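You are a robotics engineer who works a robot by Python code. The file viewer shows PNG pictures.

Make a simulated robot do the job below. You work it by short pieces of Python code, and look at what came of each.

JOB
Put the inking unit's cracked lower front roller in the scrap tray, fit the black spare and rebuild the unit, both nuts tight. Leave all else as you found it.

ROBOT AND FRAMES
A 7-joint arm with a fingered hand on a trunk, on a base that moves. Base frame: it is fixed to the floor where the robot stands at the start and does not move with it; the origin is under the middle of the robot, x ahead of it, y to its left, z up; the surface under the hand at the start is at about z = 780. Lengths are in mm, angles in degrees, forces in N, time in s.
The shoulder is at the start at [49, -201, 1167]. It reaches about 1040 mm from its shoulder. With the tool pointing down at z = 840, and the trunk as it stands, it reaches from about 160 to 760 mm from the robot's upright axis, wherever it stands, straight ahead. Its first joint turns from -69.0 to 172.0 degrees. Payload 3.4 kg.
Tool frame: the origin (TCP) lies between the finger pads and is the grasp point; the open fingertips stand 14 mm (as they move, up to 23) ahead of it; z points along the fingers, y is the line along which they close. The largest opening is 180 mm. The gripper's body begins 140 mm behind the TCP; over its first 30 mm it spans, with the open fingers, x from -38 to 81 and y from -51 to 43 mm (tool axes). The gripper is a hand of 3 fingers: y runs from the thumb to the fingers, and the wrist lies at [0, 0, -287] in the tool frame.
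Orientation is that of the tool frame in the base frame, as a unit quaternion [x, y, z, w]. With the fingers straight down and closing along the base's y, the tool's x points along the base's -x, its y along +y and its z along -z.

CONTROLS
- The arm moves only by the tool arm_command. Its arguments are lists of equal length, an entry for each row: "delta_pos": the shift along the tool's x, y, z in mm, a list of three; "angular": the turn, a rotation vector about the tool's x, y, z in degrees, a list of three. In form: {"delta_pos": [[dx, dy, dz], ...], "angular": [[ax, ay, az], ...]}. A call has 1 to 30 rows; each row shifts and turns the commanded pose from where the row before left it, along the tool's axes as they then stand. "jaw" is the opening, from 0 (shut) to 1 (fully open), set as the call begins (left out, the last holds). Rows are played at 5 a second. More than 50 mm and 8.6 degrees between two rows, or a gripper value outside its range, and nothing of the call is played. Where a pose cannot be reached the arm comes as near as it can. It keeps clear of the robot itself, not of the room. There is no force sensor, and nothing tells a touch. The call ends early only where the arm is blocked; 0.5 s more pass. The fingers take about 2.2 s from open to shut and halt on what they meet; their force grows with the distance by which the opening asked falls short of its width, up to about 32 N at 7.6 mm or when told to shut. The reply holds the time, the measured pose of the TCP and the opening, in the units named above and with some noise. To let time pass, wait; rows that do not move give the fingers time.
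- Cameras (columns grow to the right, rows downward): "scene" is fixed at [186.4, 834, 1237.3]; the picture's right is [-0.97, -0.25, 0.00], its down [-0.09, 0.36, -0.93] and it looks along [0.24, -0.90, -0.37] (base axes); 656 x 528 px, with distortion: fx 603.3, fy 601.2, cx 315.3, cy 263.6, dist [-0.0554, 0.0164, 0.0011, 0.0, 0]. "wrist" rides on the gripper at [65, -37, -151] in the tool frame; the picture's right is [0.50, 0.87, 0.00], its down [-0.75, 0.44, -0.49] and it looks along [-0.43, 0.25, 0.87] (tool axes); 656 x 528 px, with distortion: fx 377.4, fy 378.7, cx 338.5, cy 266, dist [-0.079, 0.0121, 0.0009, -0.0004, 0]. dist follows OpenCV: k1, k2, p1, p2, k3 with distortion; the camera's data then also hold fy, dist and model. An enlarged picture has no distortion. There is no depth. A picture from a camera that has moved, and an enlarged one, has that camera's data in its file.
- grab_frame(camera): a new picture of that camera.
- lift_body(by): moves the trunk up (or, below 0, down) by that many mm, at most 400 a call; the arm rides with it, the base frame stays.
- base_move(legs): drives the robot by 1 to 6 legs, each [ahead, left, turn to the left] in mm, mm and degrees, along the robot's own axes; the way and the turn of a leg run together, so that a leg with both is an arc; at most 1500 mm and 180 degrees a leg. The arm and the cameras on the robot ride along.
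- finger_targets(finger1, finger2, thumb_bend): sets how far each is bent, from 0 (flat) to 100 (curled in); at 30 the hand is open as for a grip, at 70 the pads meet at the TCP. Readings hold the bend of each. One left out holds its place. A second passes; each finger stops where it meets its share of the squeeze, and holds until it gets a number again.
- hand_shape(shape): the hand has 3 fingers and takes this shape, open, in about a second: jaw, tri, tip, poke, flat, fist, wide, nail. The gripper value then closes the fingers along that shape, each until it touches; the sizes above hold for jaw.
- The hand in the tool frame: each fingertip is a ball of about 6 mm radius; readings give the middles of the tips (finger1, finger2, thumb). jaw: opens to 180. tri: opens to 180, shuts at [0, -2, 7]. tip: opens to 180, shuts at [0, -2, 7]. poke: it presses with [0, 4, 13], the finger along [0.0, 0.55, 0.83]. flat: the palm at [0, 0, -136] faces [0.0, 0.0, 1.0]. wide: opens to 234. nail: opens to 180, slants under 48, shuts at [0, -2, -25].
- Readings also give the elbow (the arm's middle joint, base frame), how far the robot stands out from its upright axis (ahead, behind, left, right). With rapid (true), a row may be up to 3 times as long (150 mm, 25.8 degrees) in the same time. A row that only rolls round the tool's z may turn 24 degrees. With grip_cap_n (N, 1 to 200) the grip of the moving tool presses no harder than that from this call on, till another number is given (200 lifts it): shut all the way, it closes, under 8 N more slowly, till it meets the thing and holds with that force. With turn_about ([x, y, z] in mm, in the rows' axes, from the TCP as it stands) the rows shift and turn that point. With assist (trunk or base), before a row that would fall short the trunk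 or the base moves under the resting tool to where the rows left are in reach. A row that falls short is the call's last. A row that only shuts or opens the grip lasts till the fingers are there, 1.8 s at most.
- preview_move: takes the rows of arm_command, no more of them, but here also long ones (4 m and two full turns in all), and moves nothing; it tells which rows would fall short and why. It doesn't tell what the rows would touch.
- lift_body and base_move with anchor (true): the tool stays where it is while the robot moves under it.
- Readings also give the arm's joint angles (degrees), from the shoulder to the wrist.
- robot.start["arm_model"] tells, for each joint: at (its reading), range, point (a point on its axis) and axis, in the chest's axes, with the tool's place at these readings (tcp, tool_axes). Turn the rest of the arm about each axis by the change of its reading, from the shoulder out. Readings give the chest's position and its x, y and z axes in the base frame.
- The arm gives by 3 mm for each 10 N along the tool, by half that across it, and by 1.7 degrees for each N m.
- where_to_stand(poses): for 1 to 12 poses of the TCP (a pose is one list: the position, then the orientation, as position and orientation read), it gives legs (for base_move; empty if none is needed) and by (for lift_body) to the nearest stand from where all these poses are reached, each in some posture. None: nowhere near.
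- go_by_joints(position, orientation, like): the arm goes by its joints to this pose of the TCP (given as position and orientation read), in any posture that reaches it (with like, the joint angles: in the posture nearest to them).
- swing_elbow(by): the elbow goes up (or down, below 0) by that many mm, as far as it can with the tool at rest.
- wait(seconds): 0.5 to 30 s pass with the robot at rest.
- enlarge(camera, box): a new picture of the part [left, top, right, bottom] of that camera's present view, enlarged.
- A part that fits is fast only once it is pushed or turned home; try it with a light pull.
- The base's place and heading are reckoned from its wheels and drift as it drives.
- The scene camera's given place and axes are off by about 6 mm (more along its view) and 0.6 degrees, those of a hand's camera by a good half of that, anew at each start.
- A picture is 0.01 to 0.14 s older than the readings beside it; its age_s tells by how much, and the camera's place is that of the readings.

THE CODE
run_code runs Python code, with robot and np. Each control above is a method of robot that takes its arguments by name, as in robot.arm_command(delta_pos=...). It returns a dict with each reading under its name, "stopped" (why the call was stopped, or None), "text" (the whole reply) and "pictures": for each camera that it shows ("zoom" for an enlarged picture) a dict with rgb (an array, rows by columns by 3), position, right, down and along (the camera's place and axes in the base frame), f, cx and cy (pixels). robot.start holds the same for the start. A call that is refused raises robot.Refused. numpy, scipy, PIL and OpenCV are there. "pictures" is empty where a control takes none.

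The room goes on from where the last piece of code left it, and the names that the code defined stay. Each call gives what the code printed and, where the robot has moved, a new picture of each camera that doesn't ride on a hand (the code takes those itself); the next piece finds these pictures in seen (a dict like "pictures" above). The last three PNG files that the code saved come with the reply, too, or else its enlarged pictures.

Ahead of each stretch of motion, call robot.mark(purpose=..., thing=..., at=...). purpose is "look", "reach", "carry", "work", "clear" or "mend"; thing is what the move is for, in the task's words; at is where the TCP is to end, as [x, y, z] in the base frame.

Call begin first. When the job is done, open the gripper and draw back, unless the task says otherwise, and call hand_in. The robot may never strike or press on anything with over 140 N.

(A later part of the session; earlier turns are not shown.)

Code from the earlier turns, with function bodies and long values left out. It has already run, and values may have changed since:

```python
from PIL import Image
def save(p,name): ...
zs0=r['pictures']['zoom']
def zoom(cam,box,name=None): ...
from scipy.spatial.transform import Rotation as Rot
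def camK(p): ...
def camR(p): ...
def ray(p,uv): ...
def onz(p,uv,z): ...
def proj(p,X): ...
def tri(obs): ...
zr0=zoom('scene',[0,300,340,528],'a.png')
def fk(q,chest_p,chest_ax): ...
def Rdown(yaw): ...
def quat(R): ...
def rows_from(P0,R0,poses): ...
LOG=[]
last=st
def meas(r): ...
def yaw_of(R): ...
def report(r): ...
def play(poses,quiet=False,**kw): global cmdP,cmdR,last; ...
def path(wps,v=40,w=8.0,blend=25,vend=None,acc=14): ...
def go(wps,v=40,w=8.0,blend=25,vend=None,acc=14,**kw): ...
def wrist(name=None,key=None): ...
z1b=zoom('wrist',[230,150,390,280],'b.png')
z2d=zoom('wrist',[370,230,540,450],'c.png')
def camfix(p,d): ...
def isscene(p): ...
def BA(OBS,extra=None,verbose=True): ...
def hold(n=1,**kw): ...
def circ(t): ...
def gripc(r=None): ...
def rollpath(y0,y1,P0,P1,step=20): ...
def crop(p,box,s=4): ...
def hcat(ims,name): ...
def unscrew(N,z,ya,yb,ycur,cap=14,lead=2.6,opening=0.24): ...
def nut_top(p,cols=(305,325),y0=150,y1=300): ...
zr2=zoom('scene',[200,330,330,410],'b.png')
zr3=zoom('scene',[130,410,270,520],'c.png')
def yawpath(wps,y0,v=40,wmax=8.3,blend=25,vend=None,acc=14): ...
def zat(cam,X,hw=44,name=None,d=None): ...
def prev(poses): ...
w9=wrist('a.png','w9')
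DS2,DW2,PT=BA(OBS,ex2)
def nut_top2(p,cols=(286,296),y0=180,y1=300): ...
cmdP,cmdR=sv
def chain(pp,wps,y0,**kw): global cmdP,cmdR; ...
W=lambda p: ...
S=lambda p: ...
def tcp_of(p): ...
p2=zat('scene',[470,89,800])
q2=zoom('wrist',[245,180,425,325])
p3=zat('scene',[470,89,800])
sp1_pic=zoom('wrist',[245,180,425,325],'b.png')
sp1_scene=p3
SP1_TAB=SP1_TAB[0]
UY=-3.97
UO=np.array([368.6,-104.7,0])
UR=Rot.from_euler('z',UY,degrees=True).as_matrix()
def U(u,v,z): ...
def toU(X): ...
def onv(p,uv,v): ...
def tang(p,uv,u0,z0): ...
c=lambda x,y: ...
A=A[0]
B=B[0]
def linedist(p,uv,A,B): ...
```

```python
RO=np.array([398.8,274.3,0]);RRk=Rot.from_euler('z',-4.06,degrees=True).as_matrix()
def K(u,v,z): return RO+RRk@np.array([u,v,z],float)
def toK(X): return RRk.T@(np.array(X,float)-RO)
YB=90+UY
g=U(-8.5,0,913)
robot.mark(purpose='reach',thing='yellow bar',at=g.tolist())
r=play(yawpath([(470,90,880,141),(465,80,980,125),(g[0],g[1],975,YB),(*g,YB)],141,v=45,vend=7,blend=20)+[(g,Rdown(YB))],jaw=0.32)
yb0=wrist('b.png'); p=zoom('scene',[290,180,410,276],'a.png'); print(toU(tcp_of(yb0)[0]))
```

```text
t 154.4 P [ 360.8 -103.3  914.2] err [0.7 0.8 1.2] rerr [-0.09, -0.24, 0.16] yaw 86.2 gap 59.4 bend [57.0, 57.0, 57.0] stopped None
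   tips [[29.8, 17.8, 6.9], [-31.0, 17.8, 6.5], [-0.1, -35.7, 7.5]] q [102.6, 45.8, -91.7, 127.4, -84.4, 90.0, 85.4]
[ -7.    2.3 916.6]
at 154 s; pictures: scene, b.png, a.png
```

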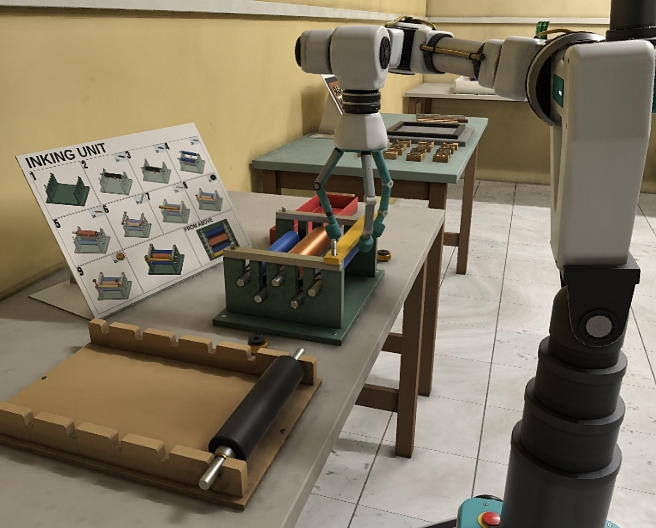

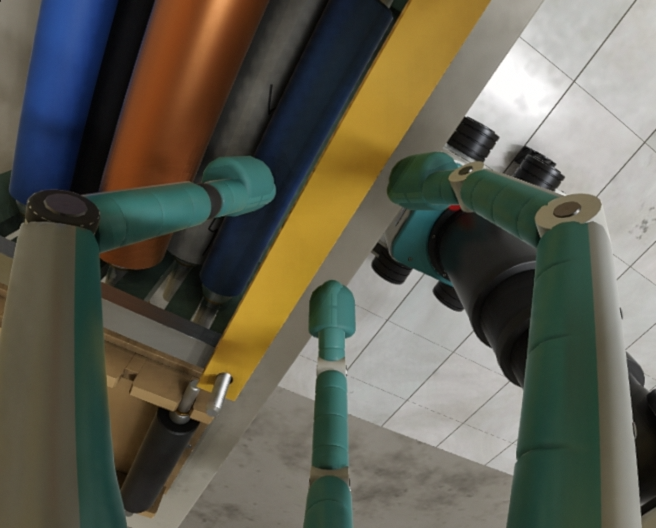

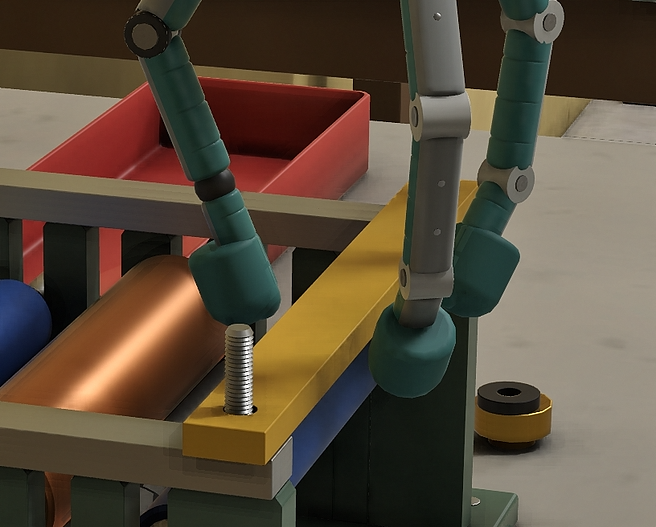

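```python
r=play([(cmdP,cmdR)],jaw=0.0,grip_cap_n=20)
yb1=wrist(); print(toU(tcp_of(yb1)[0])); yb1z=zoom('wrist',[160,330,290,435]); YB_cmd=cmdP.copy()
robot.mark(purpose='carry',thing='yellow bar',at=K(81,0,836).tolist())
r=play([(cmdP+[0,0,d],cmdR) for d in (3,8,14)])
yb2=wrist('b.png'); p=zoom('scene',[290,180,410,276],'a.png'); print(toU(tcp_of(yb2)[0])); yb2z=zoom('wrist',[160,330,290,435])
hcat([crop(p,(0,0,656,527),1) for p in (yb1z,yb2z)],'c.png')
```

```text
t 156.2 P [ 360.4 -103.5  914.2] err [0.3 0.6 1.2] rerr [-0.08, -0.08, 0.16] yaw 86.2 gap 30.2 bend [66.0, 66.0, 60.0] stopped None
   tips [[12.3, 8.3, 8.1], [-13.5, 8.6, 6.3], [0.2, -28.3, 7.4]] q [102.6, 45.8, -91.7, 127.5, -84.3, 90.0, 85.4]
[ -7.3   2.1 916.7]
t 157.4 P [ 360.8 -103.1  930.2] err [0.7 1.  3.2] rerr [-0.01, -0.16, 0.08] yaw 86.1 gap 17.7 bend [72.0, 71.0, 64.0] stopped None
   tips [[-0.9, -2.9, 4.8], [-5.6, -3.6, 3.2], [-0.2, -9.7, 2.3]] q [103.7, 45.8, -90.5, 127.1, -82.5, 91.1, 85.3]
[ -8.1   1.6 929.5]
at 158 s; pictures: scene, b.png, a.png, c.png
```

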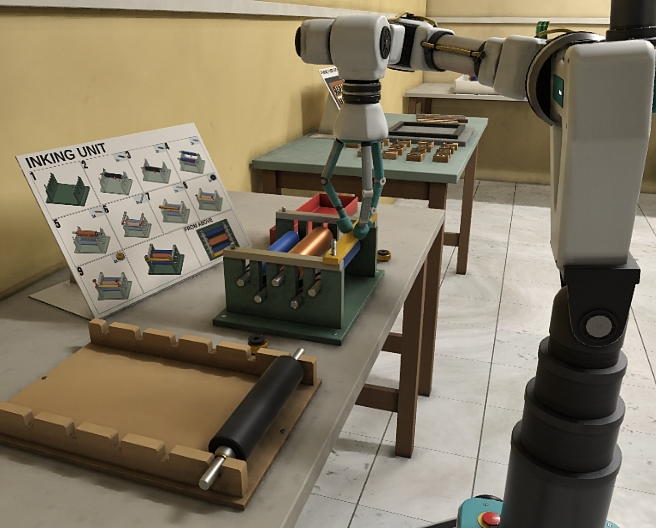

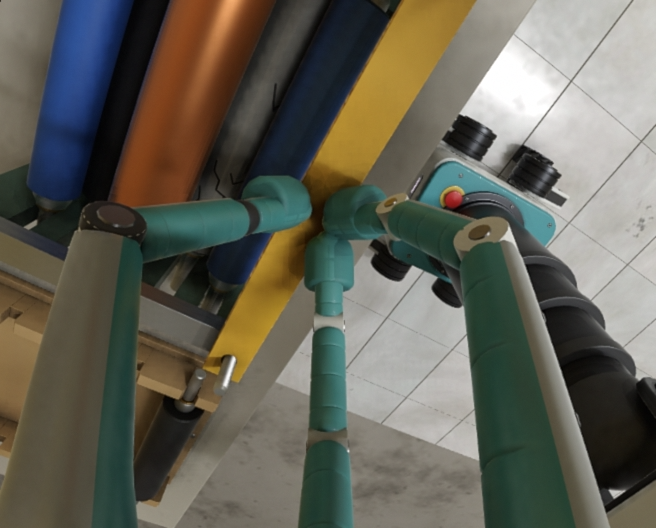

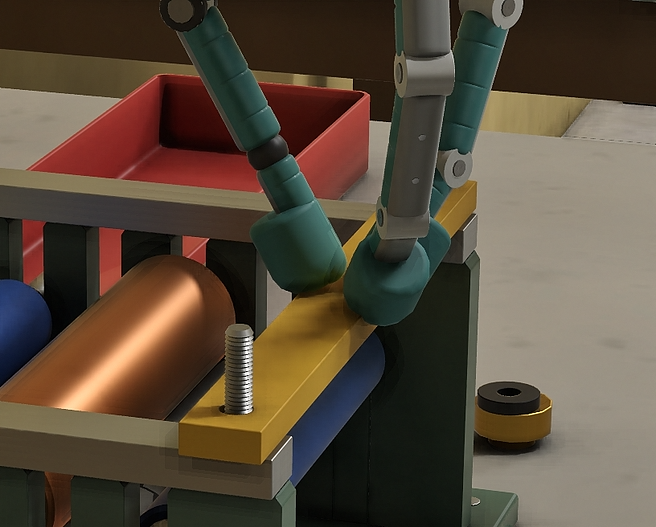

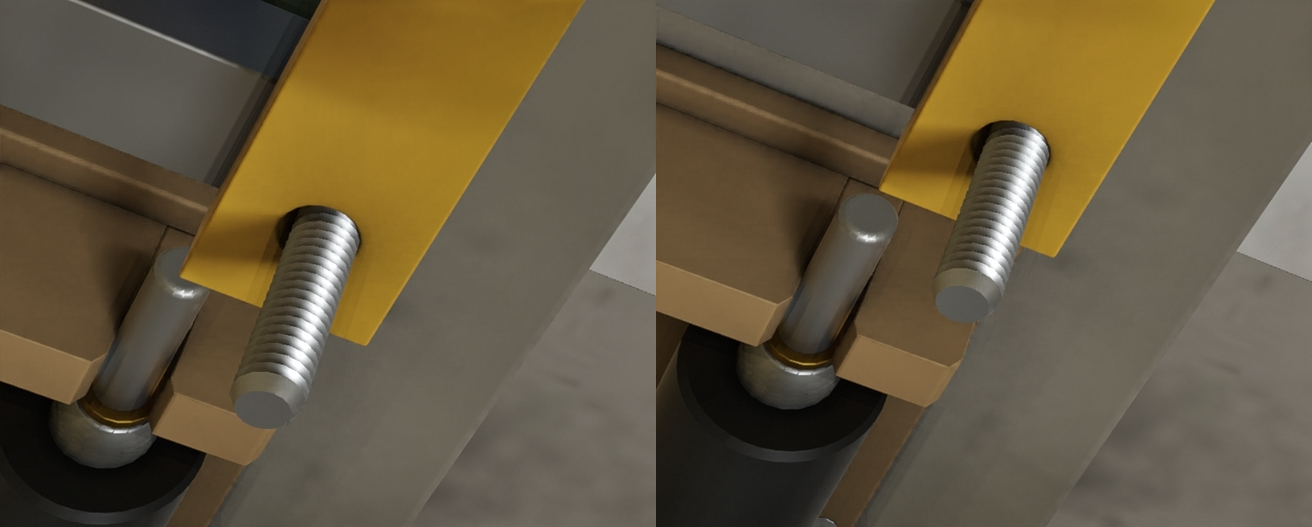

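```python
hcat([crop(p,(210,130,460,350),3) for p in (yb0,yb1)],'a.png')
for L in LOG[-2:]: print(L[2]['text'])
```

```text
t: 156.2
position: [360.4, -103.5, 914.2]
orientation: [-0.683, 0.73, -0.001, 0.0]
finger_gap: 30.2
shape: jaw
bend: [66.0, 66.0, 60.0]
fingertips: [[12.3, 8.3, 8.1], [-13.5, 8.6, 6.3], [0.2, -28.3, 7.4]]
joint angles: [102.6, 45.8, -91.7, 127.5, -84.3, 90.0, 85.4]
elbow: [338.2, -454.6, 1203.1]
joints allow a turn about the tool's z of: [90.0, -250.0]
trunk travel left (down, up): [-275.0, 267.0]
robot x, y, heading: [0.1, -0.5, 0.0]
stands out: [467.0, 258.0, 241.0, 528.0]
chest position: [31.6, -4.3, 1169.1]
chest axes: [[0.9952, 0.0004, -0.0983], [0.0, 1.0, 0.004], [0.0983, -0.0039, 0.9951]]
t: 157.4
position: [360.8, -103.1, 930.2]
orientation: [-0.683, 0.731, -0.001, 0.001]
finger_gap: 17.7
shape: jaw
bend: [72.0, 71.0, 64.0]
fingertips: [[-0.9, -2.9, 4.8], [-5.6, -3.6, 3.2], [-0.2, -9.7, 2.3]]
joint angles: [103.7, 45.8, -90.5, 127.1, -82.5, 91.1, 85.3]
elbow: [336.6, -455.5, 1206.6]
joints allow a turn about the tool's z of: [90.0, -250.0]
trunk travel left (down, up): [-275.0, 267.0]
robot x, y, heading: [0.1, -0.5, 0.0]
stands out: [468.0, 258.0, 241.0, 527.0]
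chest position: [31.8, -4.3, 1169.1]
chest axes: [[0.9951, 0.0004, -0.0984], [0.0, 1.0, 0.004], [0.0984, -0.0039, 0.9951]]
at 158 s; pictures: a.png
```

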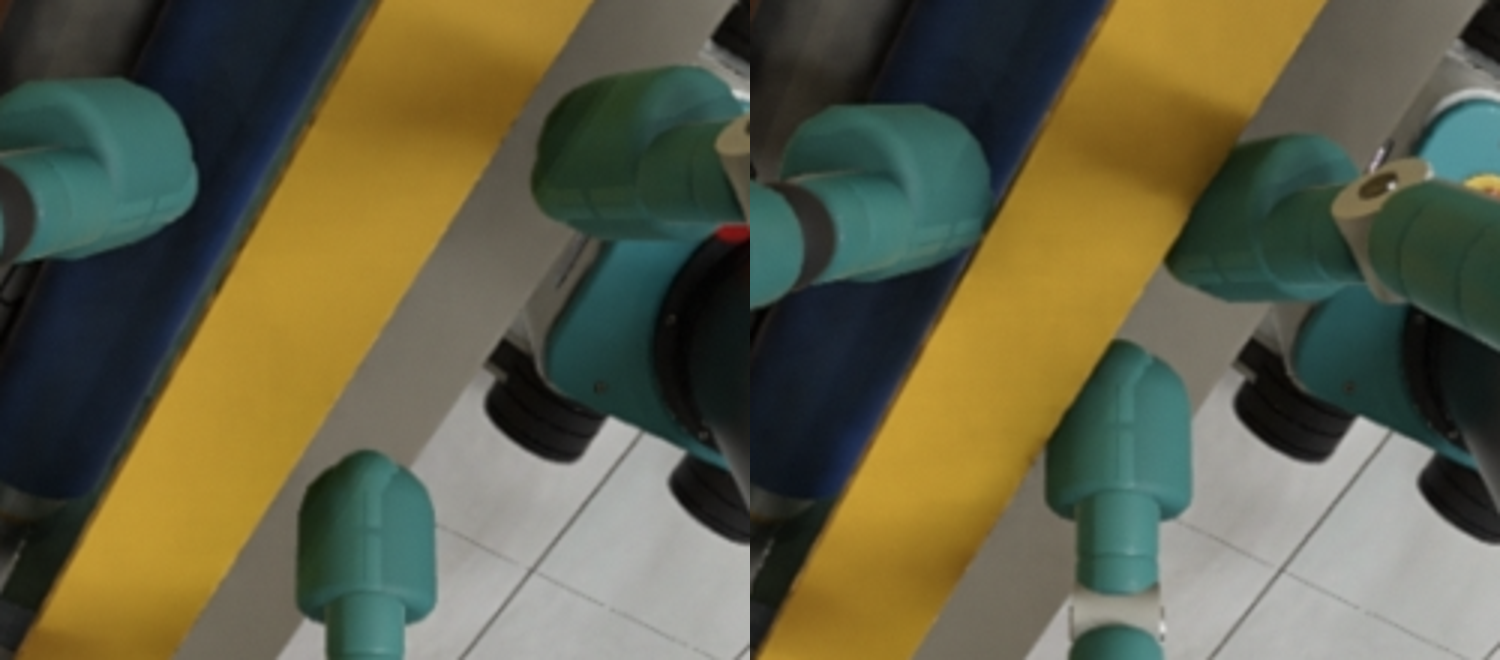

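```python
robot.mark(purpose='mend',thing='yellow bar',at=U(-6,0,915).tolist())
g=U(-6.3,-1,912.3)
r=play([(cmdP,cmdR),(cmdP,cmdR),(cmdP*0.75+g*0.25,cmdR),(cmdP*0.35+g*0.65,cmdR),(g,cmdR),(g,cmdR)],jaw=0.31)
r=hold(1,jaw=0.0,grip_cap_n=200)
yb1=wrist()
r=hold(3)
yb1b=wrist(); print(toU(tcp_of(yb1b)[0]))
hcat([crop(p,(210,130,460,350),3) for p in (yb1,yb1b)],'a.png'); p=zoom('scene',[290,180,410,276],'b.png')
```

```text
t 159.9 P [ 361.1 -104.4  915.2] err [-1.1  0.9  2.9] rerr [-0.08, -0.08, 0.16] yaw 86.2 gap 54.9 bend [58.0, 58.0, 58.0] stopped None
   tips [[29.4, 17.4, 6.8], [-29.9, 17.3, 6.5], [0.3, -34.2, 6.7]] q [102.3, 46.0, -91.4, 127.4, -84.4, 90.3, 85.2]
t 161.6 P [ 360.8 -104.6  915.4] err [-1.4  0.7  3.1] rerr [-0.08, -0.08, 0.16] yaw 86.2 gap 28.7 bend [65.0, 64.0, 62.0] stopped None
   tips [[14.2, 9.6, 7.7], [-16.0, 9.8, 7.2], [-0.5, -26.3, 8.0]] q [102.3, 46.0, -91.4, 127.4, -84.4, 90.3, 85.2]
t 163.4 P [ 361.2 -104.6  915.2] err [-1.   0.7  2.9] rerr [-0.17, -0.16, 0.41] yaw 86.4 gap 23.8 bend [71.0, 69.0, 61.0] stopped None
   tips [[0.2, 6.8, 5.9], [-7.7, 7.0, 4.2], [0.2, -23.1, 6.3]] q [102.3, 46.0, -91.4, 127.4, -84.4, 90.3, 84.9]
[ -5.9   0.5 915.3]
at 163 s; pictures: scene, a.png, b.png
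```

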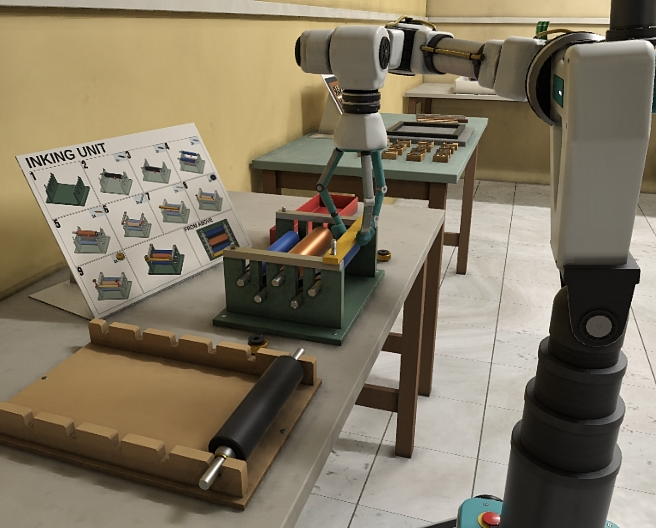

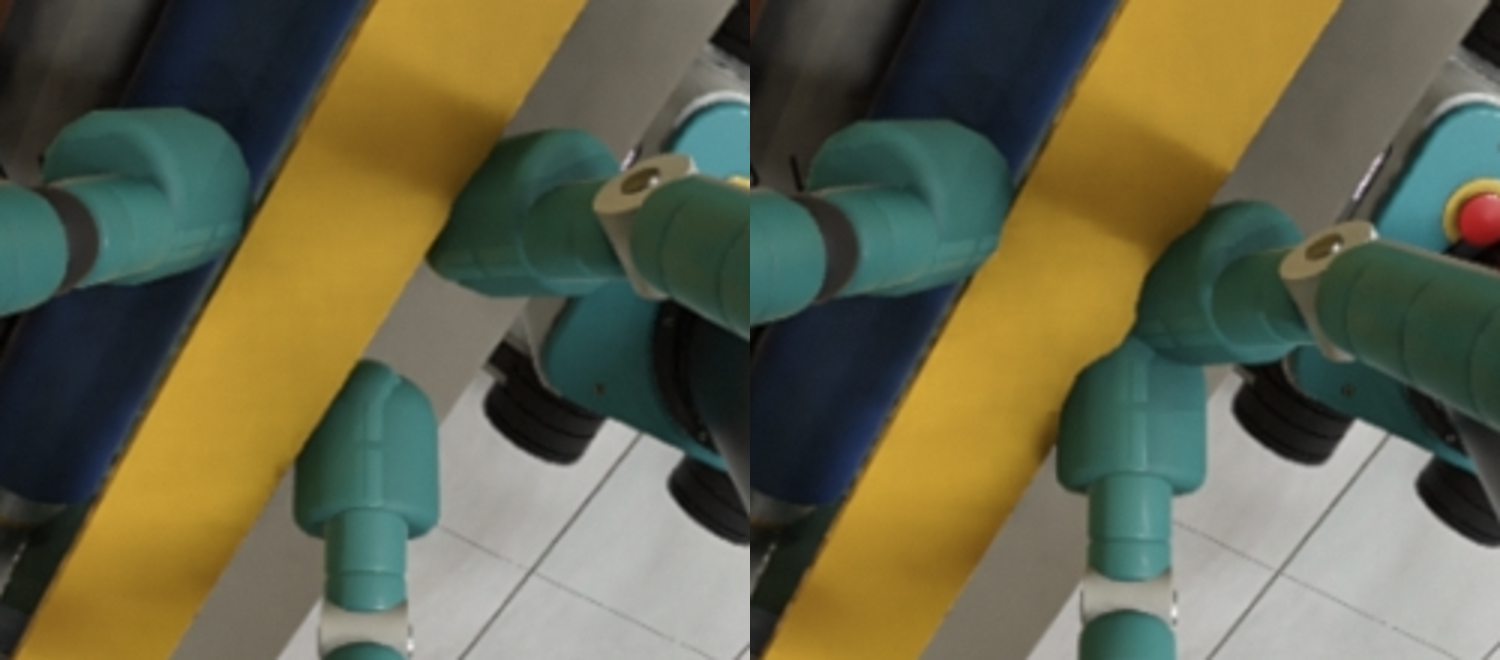

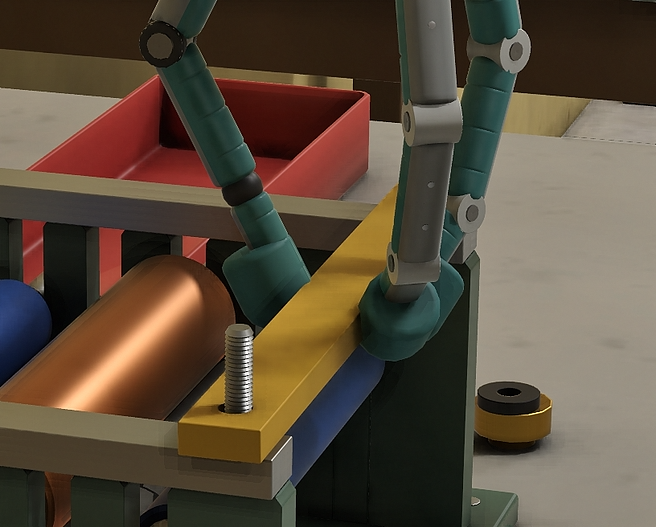

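```python
yb1z=zoom('wrist',[160,330,290,435]); YB_cmd=cmdP.copy()
robot.mark(purpose='carry',thing='yellow bar',at=K(83,0,836).tolist())
r=play([(cmdP+[0,0,d],cmdR) for d in (3,8,14)])
yb2=wrist('b.png'); p=zoom('scene',[290,180,410,276],'a.png'); print(toU(tcp_of(yb2)[0])); yb2z=zoom('wrist',[160,330,290,435])
hcat([crop(p,(0,0,656,527),1) for p in (yb1z,yb2z)],'c.png')
```

```text
t 164.6 P [ 360.9 -104.6  927. ] err [-1.3  0.7  0.7] rerr [-0.25, -0.07, 0.41] yaw 86.4 gap 24.9 bend [71.0, 70.0, 61.0] stopped None
   tips [[-0.2, 6.2, 5.6], [-7.4, 5.7, 3.9], [0.1, -24.5, 5.5]] q [103.3, 46.0, -90.3, 127.1, -82.7, 91.3, 84.7]
[ -6.9  -0.2 927.4]
at 165 s; pictures: scene, b.png, a.png, c.png
```

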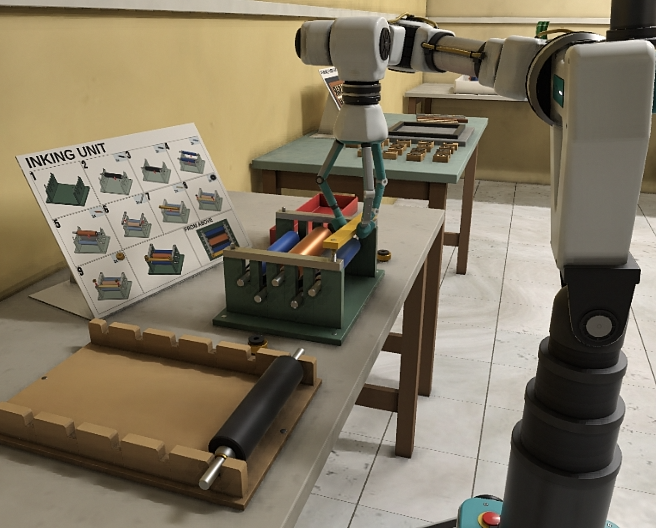

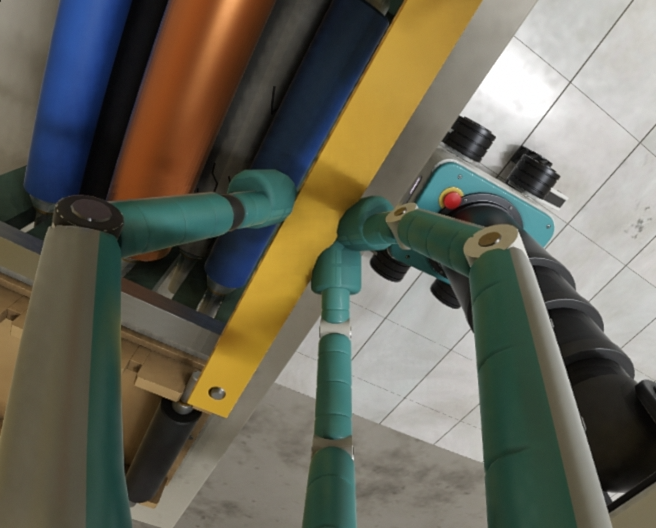

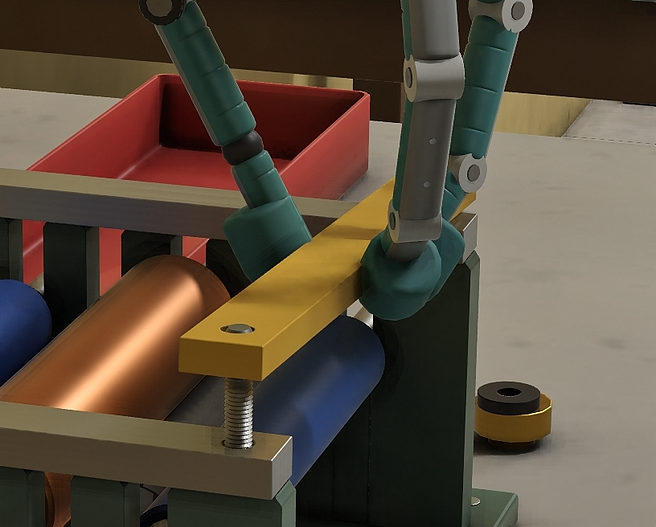

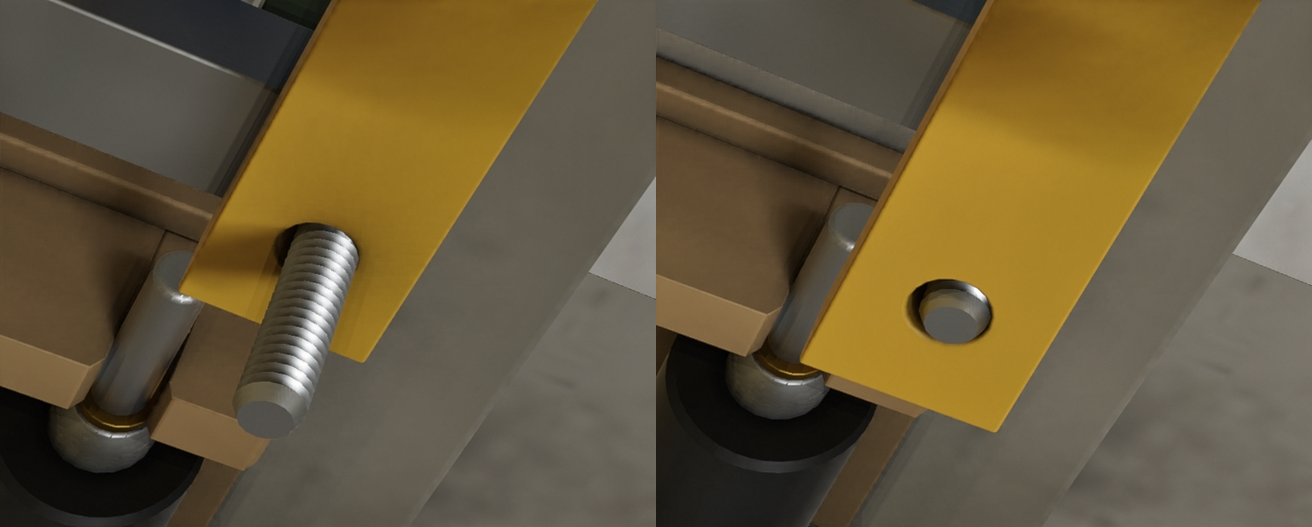

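```python
robot.mark(purpose='mend',thing='yellow bar',at=U(7,0,915).tolist())
r=play([(YB_cmd+[0,0,d],cmdR) for d in (9,4,0,0)],quiet=True)
p=zoom('scene',[290,180,410,276],'c.png')
g=U(7,-1,912.3)
r=play([(cmdP,cmdR)]*4+[(cmdP*0.6+g*0.4,cmdR),(cmdP*0.2+g*0.8,cmdR),(g,cmdR),(g,cmdR)],jaw=0.62,grip_cap_n=20)
w=wrist('b.png');p=zoom('scene',[290,180,410,276],'a.png');print(toU(tcp_of(w)[0]))
```

```text
t 169.4 P [ 375.9 -105.8  914.8] err [0.4 0.4 2.5] rerr [-0.17, -0.16, 0.16] yaw 86.2 gap 112.2 bend [45.0, 45.0, 45.0] stopped None
   tips [[53.8, 31.2, 6.8], [-53.8, 31.0, 7.1], [0.4, -63.4, 7.2]] q [102.6, 46.0, -91.9, 125.0, -84.5, 90.1, 82.7]
[  8.5   0.6 917.2]
at 169 s; pictures: scene, c.png, b.png, a.png
```

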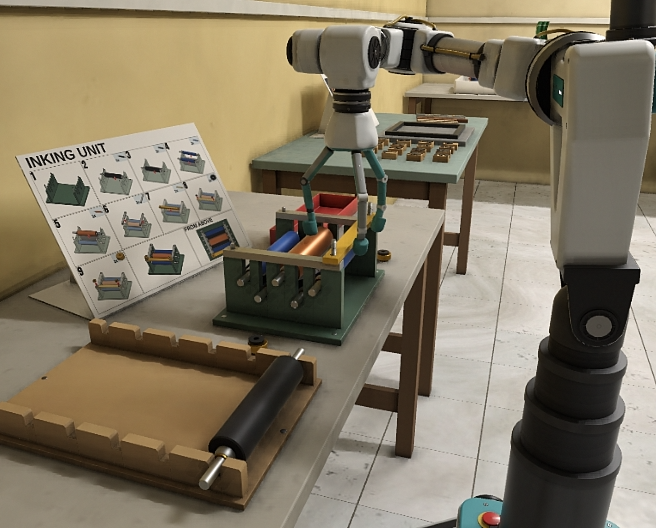

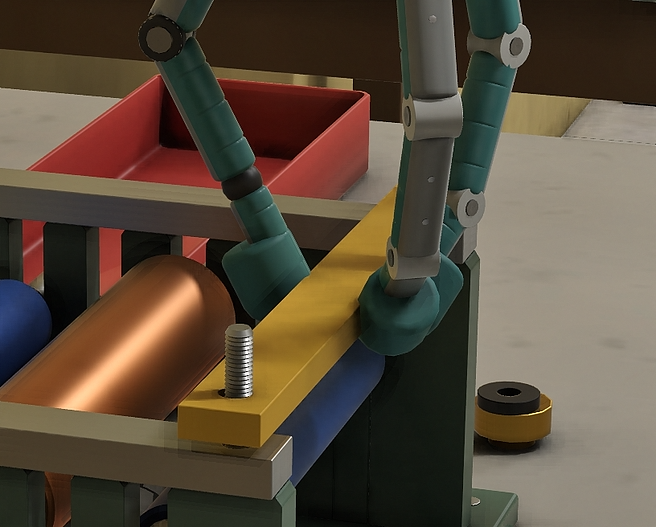

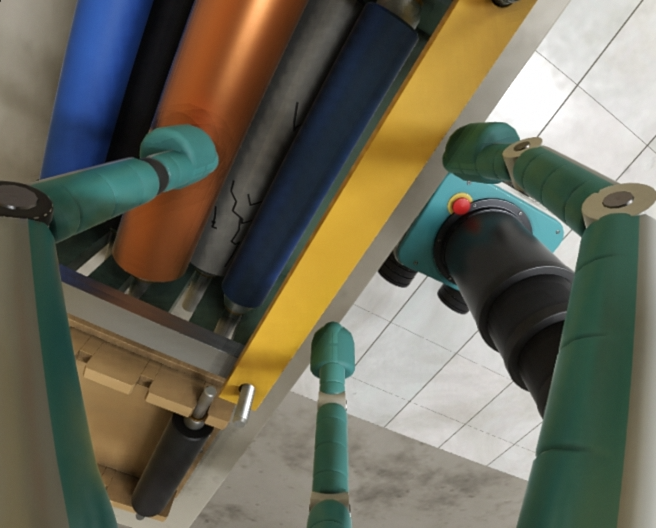

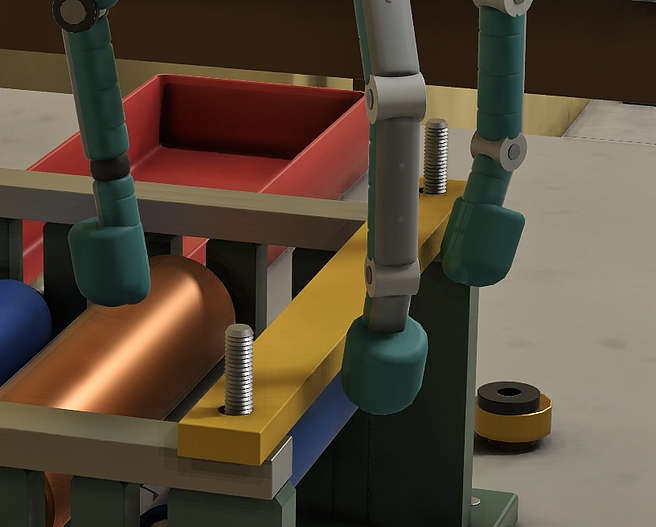

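```python
def ft(f1,f2,th):
    global last
    r=robot.finger_targets(finger1=f1,finger2=f2,thumb_bend=th);last=r;report(r);return r
def rest(s=0.5):
    global last
    r=robot.wait(seconds=s);last=r;report(r);return r
r=ft(55,55,78); w1_=wrist()
r=rest(1.0); w2_=wrist()
r=rest(0.7); w3_=wrist('b.png')
hcat([crop(p,(210,110,500,380),2) for p in (w1_,w2_,w3_)],'a.png')
```

```text
t 170.8 P [ 372.8 -104.6  915.9] err [-2.7  1.6  3.6] rerr [-0.24, 0.09, 0.16] yaw 86.2 gap 30.1 bend [57.0, 57.0, 65.0] stopped None
   tips [[31.8, 19.1, 7.2], [-31.1, 19.1, 7.1], [0.2, -14.0, 4.5]] q [102.5, 45.9, -91.9, 125.1, -84.2, 90.1, 82.9]
t 171.8 P [ 374.3 -105.9  915.7] err [-1.2  0.3  3.4] rerr [-0.17, -0.16, -0.0] yaw 86.0 gap 37.7 bend [52.0, 52.0, 66.0] stopped None
   tips [[42.5, 22.4, 8.2], [-42.7, 22.0, 7.8], [-0.6, -10.6, 4.7]] q [102.6, 46.0, -91.9, 125.0, -84.4, 90.1, 82.8]
t 172.5 P [ 374.4 -105.8  915.7] err [-1.1  0.4  3.4] rerr [-0.08, 0.08, 0.24] yaw 86.3 gap 37.8 bend [52.0, 52.0, 67.0] stopped None
   tips [[42.5, 22.4, 8.2], [-42.7, 22.0, 7.8], [-0.6, -10.6, 4.7]] q [102.6, 45.9, -91.9, 125.0, -84.4, 90.1, 82.8]
at 172 s; pictures: scene, b.png, a.png
```

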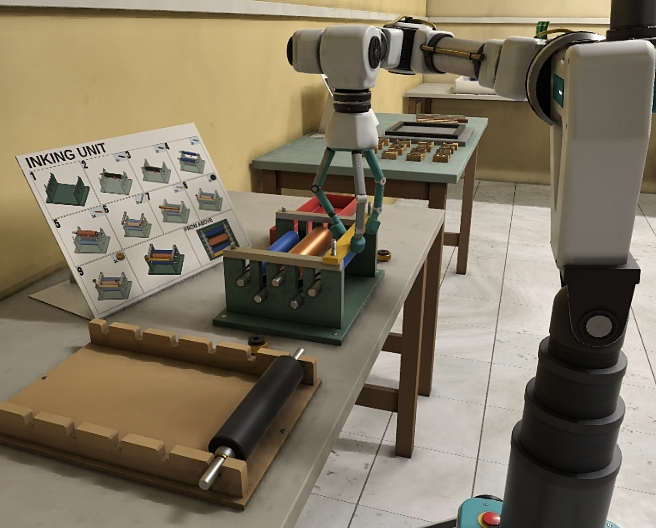

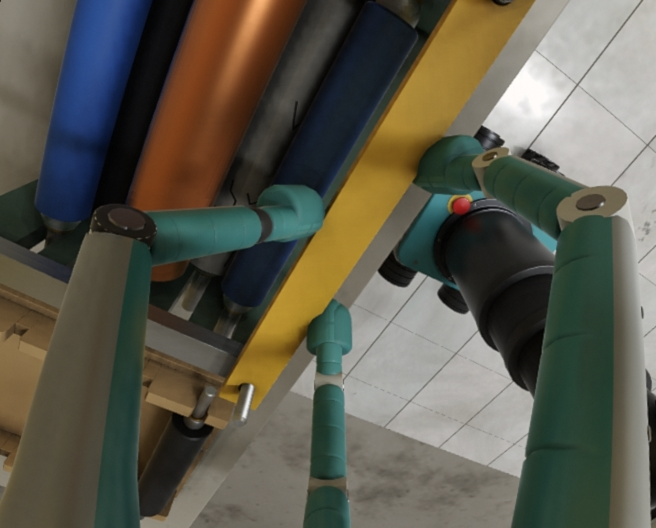

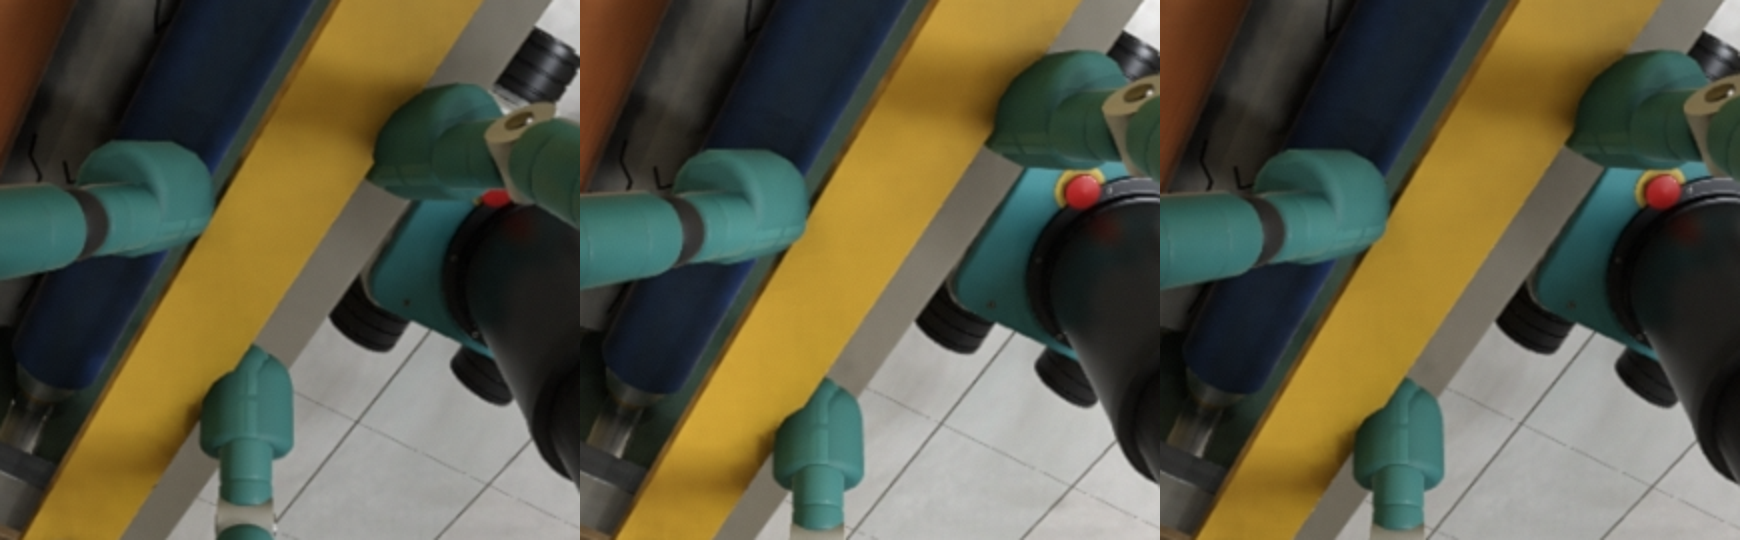

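```python
yb1z=zoom('wrist',[175,345,305,450]); YB_cmd=cmdP.copy(); yb1=w3_
robot.mark(purpose='carry',thing='yellow bar',at=K(97,0,836).tolist())
r=play([(cmdP+[0,0,d],cmdR) for d in (3,8,14)])
yb2=wrist('b.png'); p=zoom('scene',[290,180,410,276],'a.png'); print(toU(tcp_of(yb2)[0]))
```

```text
t 173.5 P [ 375.2 -105.8  929.3] err [-0.3  0.4  3. ] rerr [-0.08, -0.08, 0.24] yaw 86.3 gap 37.7 bend [52.0, 52.0, 66.0] stopped None
   tips [[42.0, 22.0, 7.0], [-40.8, 21.9, 7.9], [-0.6, -10.6, 4.7]] q [103.8, 46.0, -90.8, 125.0, -82.7, 91.2, 82.8]
[  6.9   0.1 929.7]
at 174 s; pictures: scene, b.png, a.png
```

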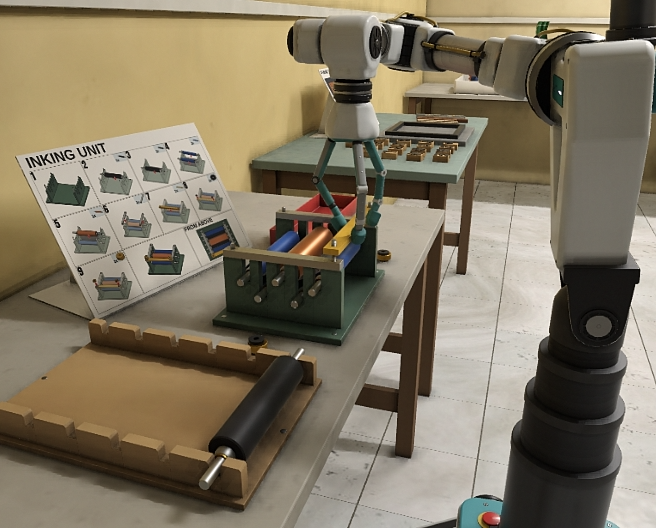

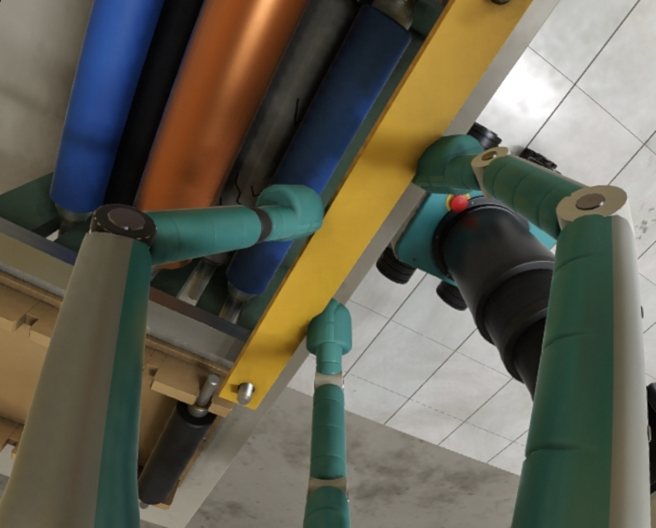

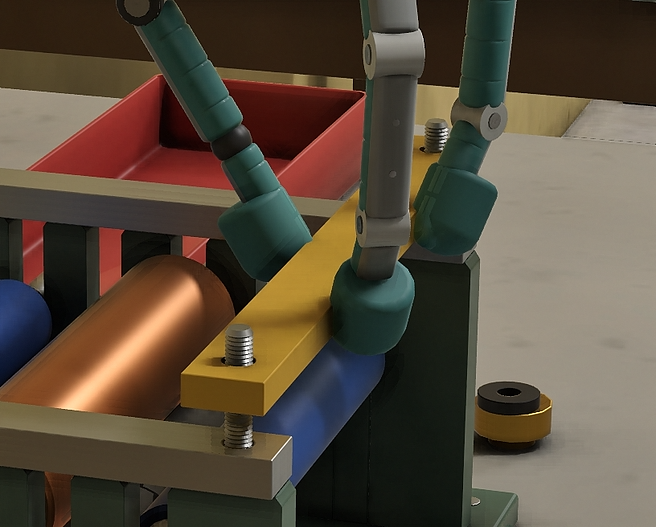

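```python
pp=[(YB_cmd+[0,0,d],cmdR) for d in (20,28,38,50)]
g=K(97,0,848)
r=play(chain(pp,[(385,-90,985,YB),(g[0],g[1],985,YB),(*g,YB)],YB,v=45,vend=8,blend=25)+[(g,Rdown(YB))])
yb3=wrist('b.png'); p=zoom('scene',[60,300,320,509],'a.png'); yb3s=p; print(toK(tcp_of(yb3)[0]))
yb3z=zoom('wrist',[175,345,305,450]);yb3y=zoom('wrist',[430,0,560,105]);hcat([crop(p,(0,0,656,527),1) for p in (yb3z,yb3y)],'c.png')
```

```text
t 178.4 P [493.  267.4 849.5] err [-2.6 -0.   1.5] rerr [-0.25, -0.07, 0.24] yaw 86.3 gap 37.4 bend [52.0, 52.0, 66.0] stopped None
   tips [[41.2, 21.5, 6.7], [-40.8, 21.9, 7.9], [-0.6, -10.6, 4.7]] q [97.0, -13.8, -97.9, 59.0, -84.8, 83.8, 76.2]
[ 96.3   1.2 849. ]
at 178 s; pictures: scene, b.png, a.png, c.png
```

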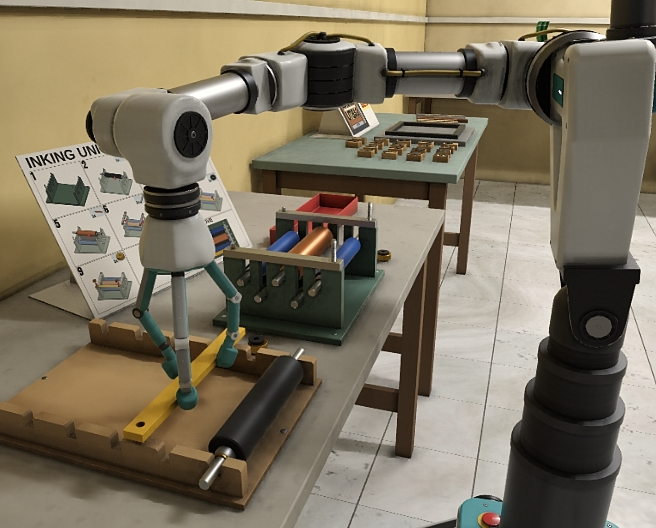

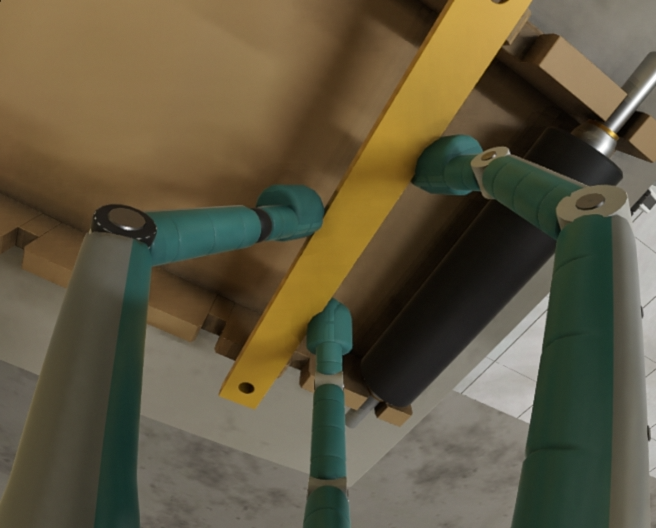

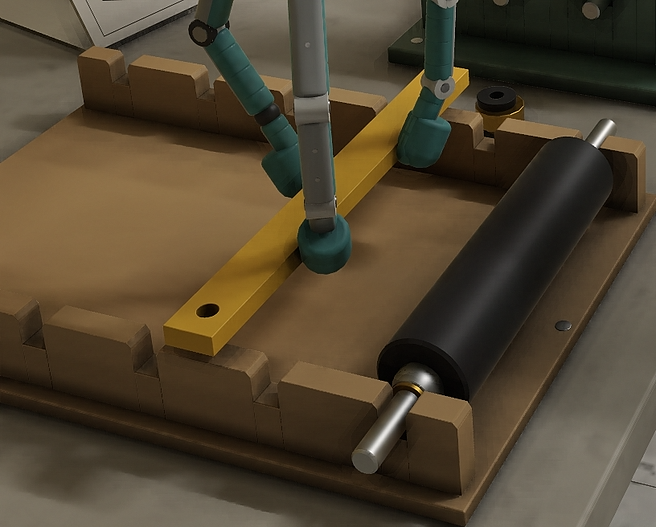

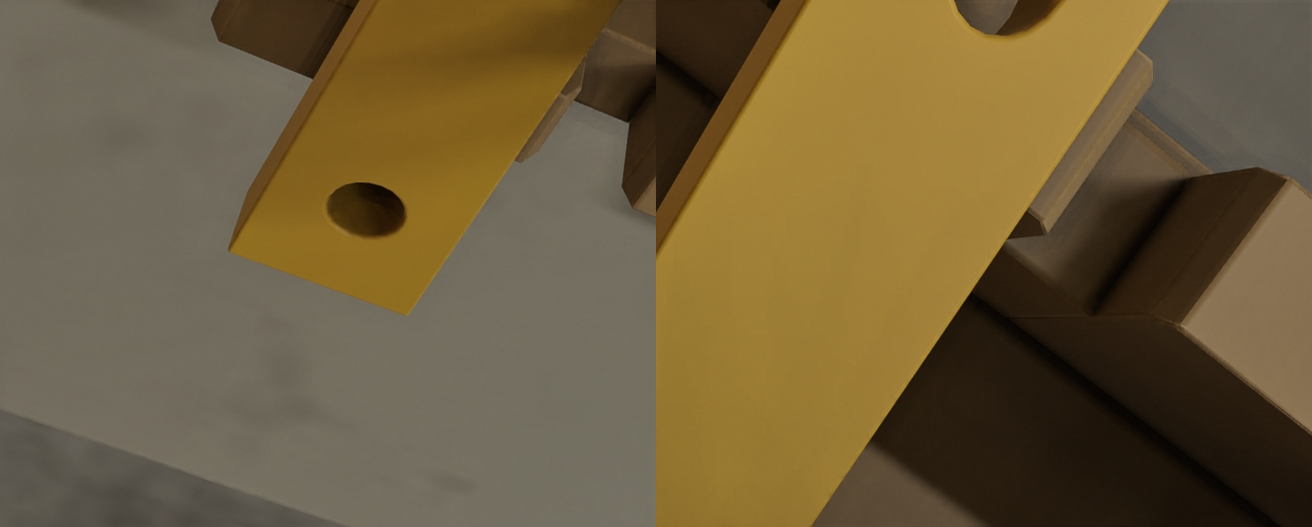

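```python
h1=tri([(W(yb3z),(366,210)),(S(yb3s),(208,310))]);print('hole',toK(h1[0]),h1[1])
print('tooth',[toK(onz(S(yb3s),uv,824.5)) for uv in [(247,371),(263,351),(287,381),(297,364),(381,402),(53,321),(132,342)]])
print('near rail',[toK(onz(W(yb3),uv,824.5)) for uv in [(541,67),(559,36),(606,121),(626,92)]])
r=play([(cmdP+[0,0,-d],cmdR) for d in (6,10.5,13,13)])
yb4=wrist(); print(toK(tcp_of(yb4)[0])); YB_rack=cmdP.copy()
p=zoom('scene',[60,300,320,509],'a.png')
```

```text
hole [ 89.4 111.2 847.1] [0.42239225111813383, 0.42239225111812795]
tooth [array([ 68.9, 116.3, 824.5]), array([ 69.8, 102.7, 824.5]), array([ 49.5, 116.3, 824.5]), array([ 51.4, 105.4, 824.5]), array([  6. , 114.9, 824.5]), array([169.2, 115.5, 824.5]), array([126.9, 116.2, 824.5])]
near rail [array([  50.9, -102.6,  824.5]), array([  52.5, -115.8,  824.5]), array([   8.5, -102.5,  824.5]), array([  10. , -116.6,  824.5])]
t 179.3 P [493.4 268.3 836.3] err [-2.2  0.9  1.3] rerr [-0.16, 0.01, 0.24] yaw 86.3 gap 37.4 bend [52.0, 52.0, 66.0] stopped None
   tips [[41.2, 21.5, 6.7], [-40.8, 21.9, 7.9], [-0.6, -10.6, 4.7]] q [96.0, -14.0, -98.6, 58.8, -85.4, 82.9, 76.2]
[ 95.5   1.2 837. ]
at 179 s; pictures: scene, a.png
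```

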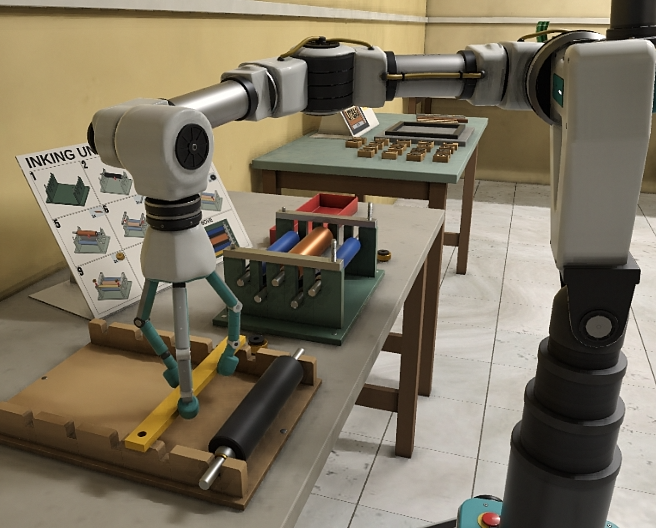

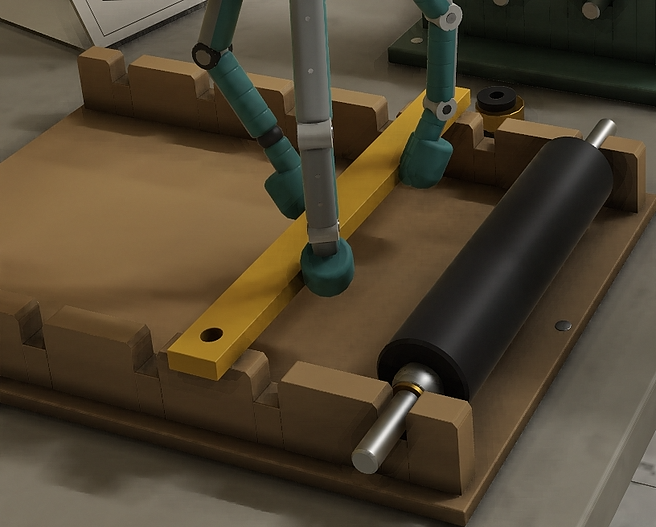

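```python
r=play([(cmdP+[0,0,-1.2],cmdR)]*2,quiet=True); YB_rack=cmdP.copy()
robot.mark(purpose='clear',thing='yellow bar',at=K(97,0,900).tolist())
r=ft(46,46,58)
yb5=wrist('c.png'); yb5z=zoom('wrist',[175,345,305,450]); yb5s=zoom('scene',[60,300,320,509])
g=U(85,114,904)
robot.mark(purpose='reach',thing='near grey bar',at=g.tolist())
pp=[(cmdP+[0,0,d],cmdR) for d in (10,30)]
r=play(pp,quiet=True)
r=play(yawpath([(*K(97,0,965),YB),(g[0],g[1]+10,985,176),(*g,176)],YB,v=45,vend=7,blend=20,acc=20)+[(g,Rdown(176))],jaw=0.54)
gl0=wrist('b.png'); p=zoom('scene',[205,190,375,326],'a.png'); print(toU(tcp_of(gl0)[0]))
```

```text
t 180.8 P [493.6 267.9 836.3] err [-2.   0.5  2.5] rerr [-0.16, 0.01, 0.24] yaw 86.3 gap 69.1 bend [46.0, 46.0, 57.0] stopped None
   tips [[53.0, 29.8, 7.6], [-52.7, 31.0, 6.8], [0.4, -35.2, 6.8]] q [96.0, -14.0, -98.5, 58.5, -85.4, 83.0, 76.0]
t 186.3 P [459.6   3.6 907.7] err [-1.7  0.5  3.7] rerr [-0.23, 0.12, 0.1] yaw 176.1 gap 96.0 bend [49.0, 49.0, 48.0] stopped None
   tips [[47.2, 26.4, 6.9], [-46.8, 27.0, 7.0], [0.1, -55.2, 7.3]] q [99.1, 26.6, -89.6, 103.2, -86.7, 91.6, -9.5]
[ 83.4 117.2 908. ]
at 186 s; pictures: scene, c.png, b.png, a.png
```

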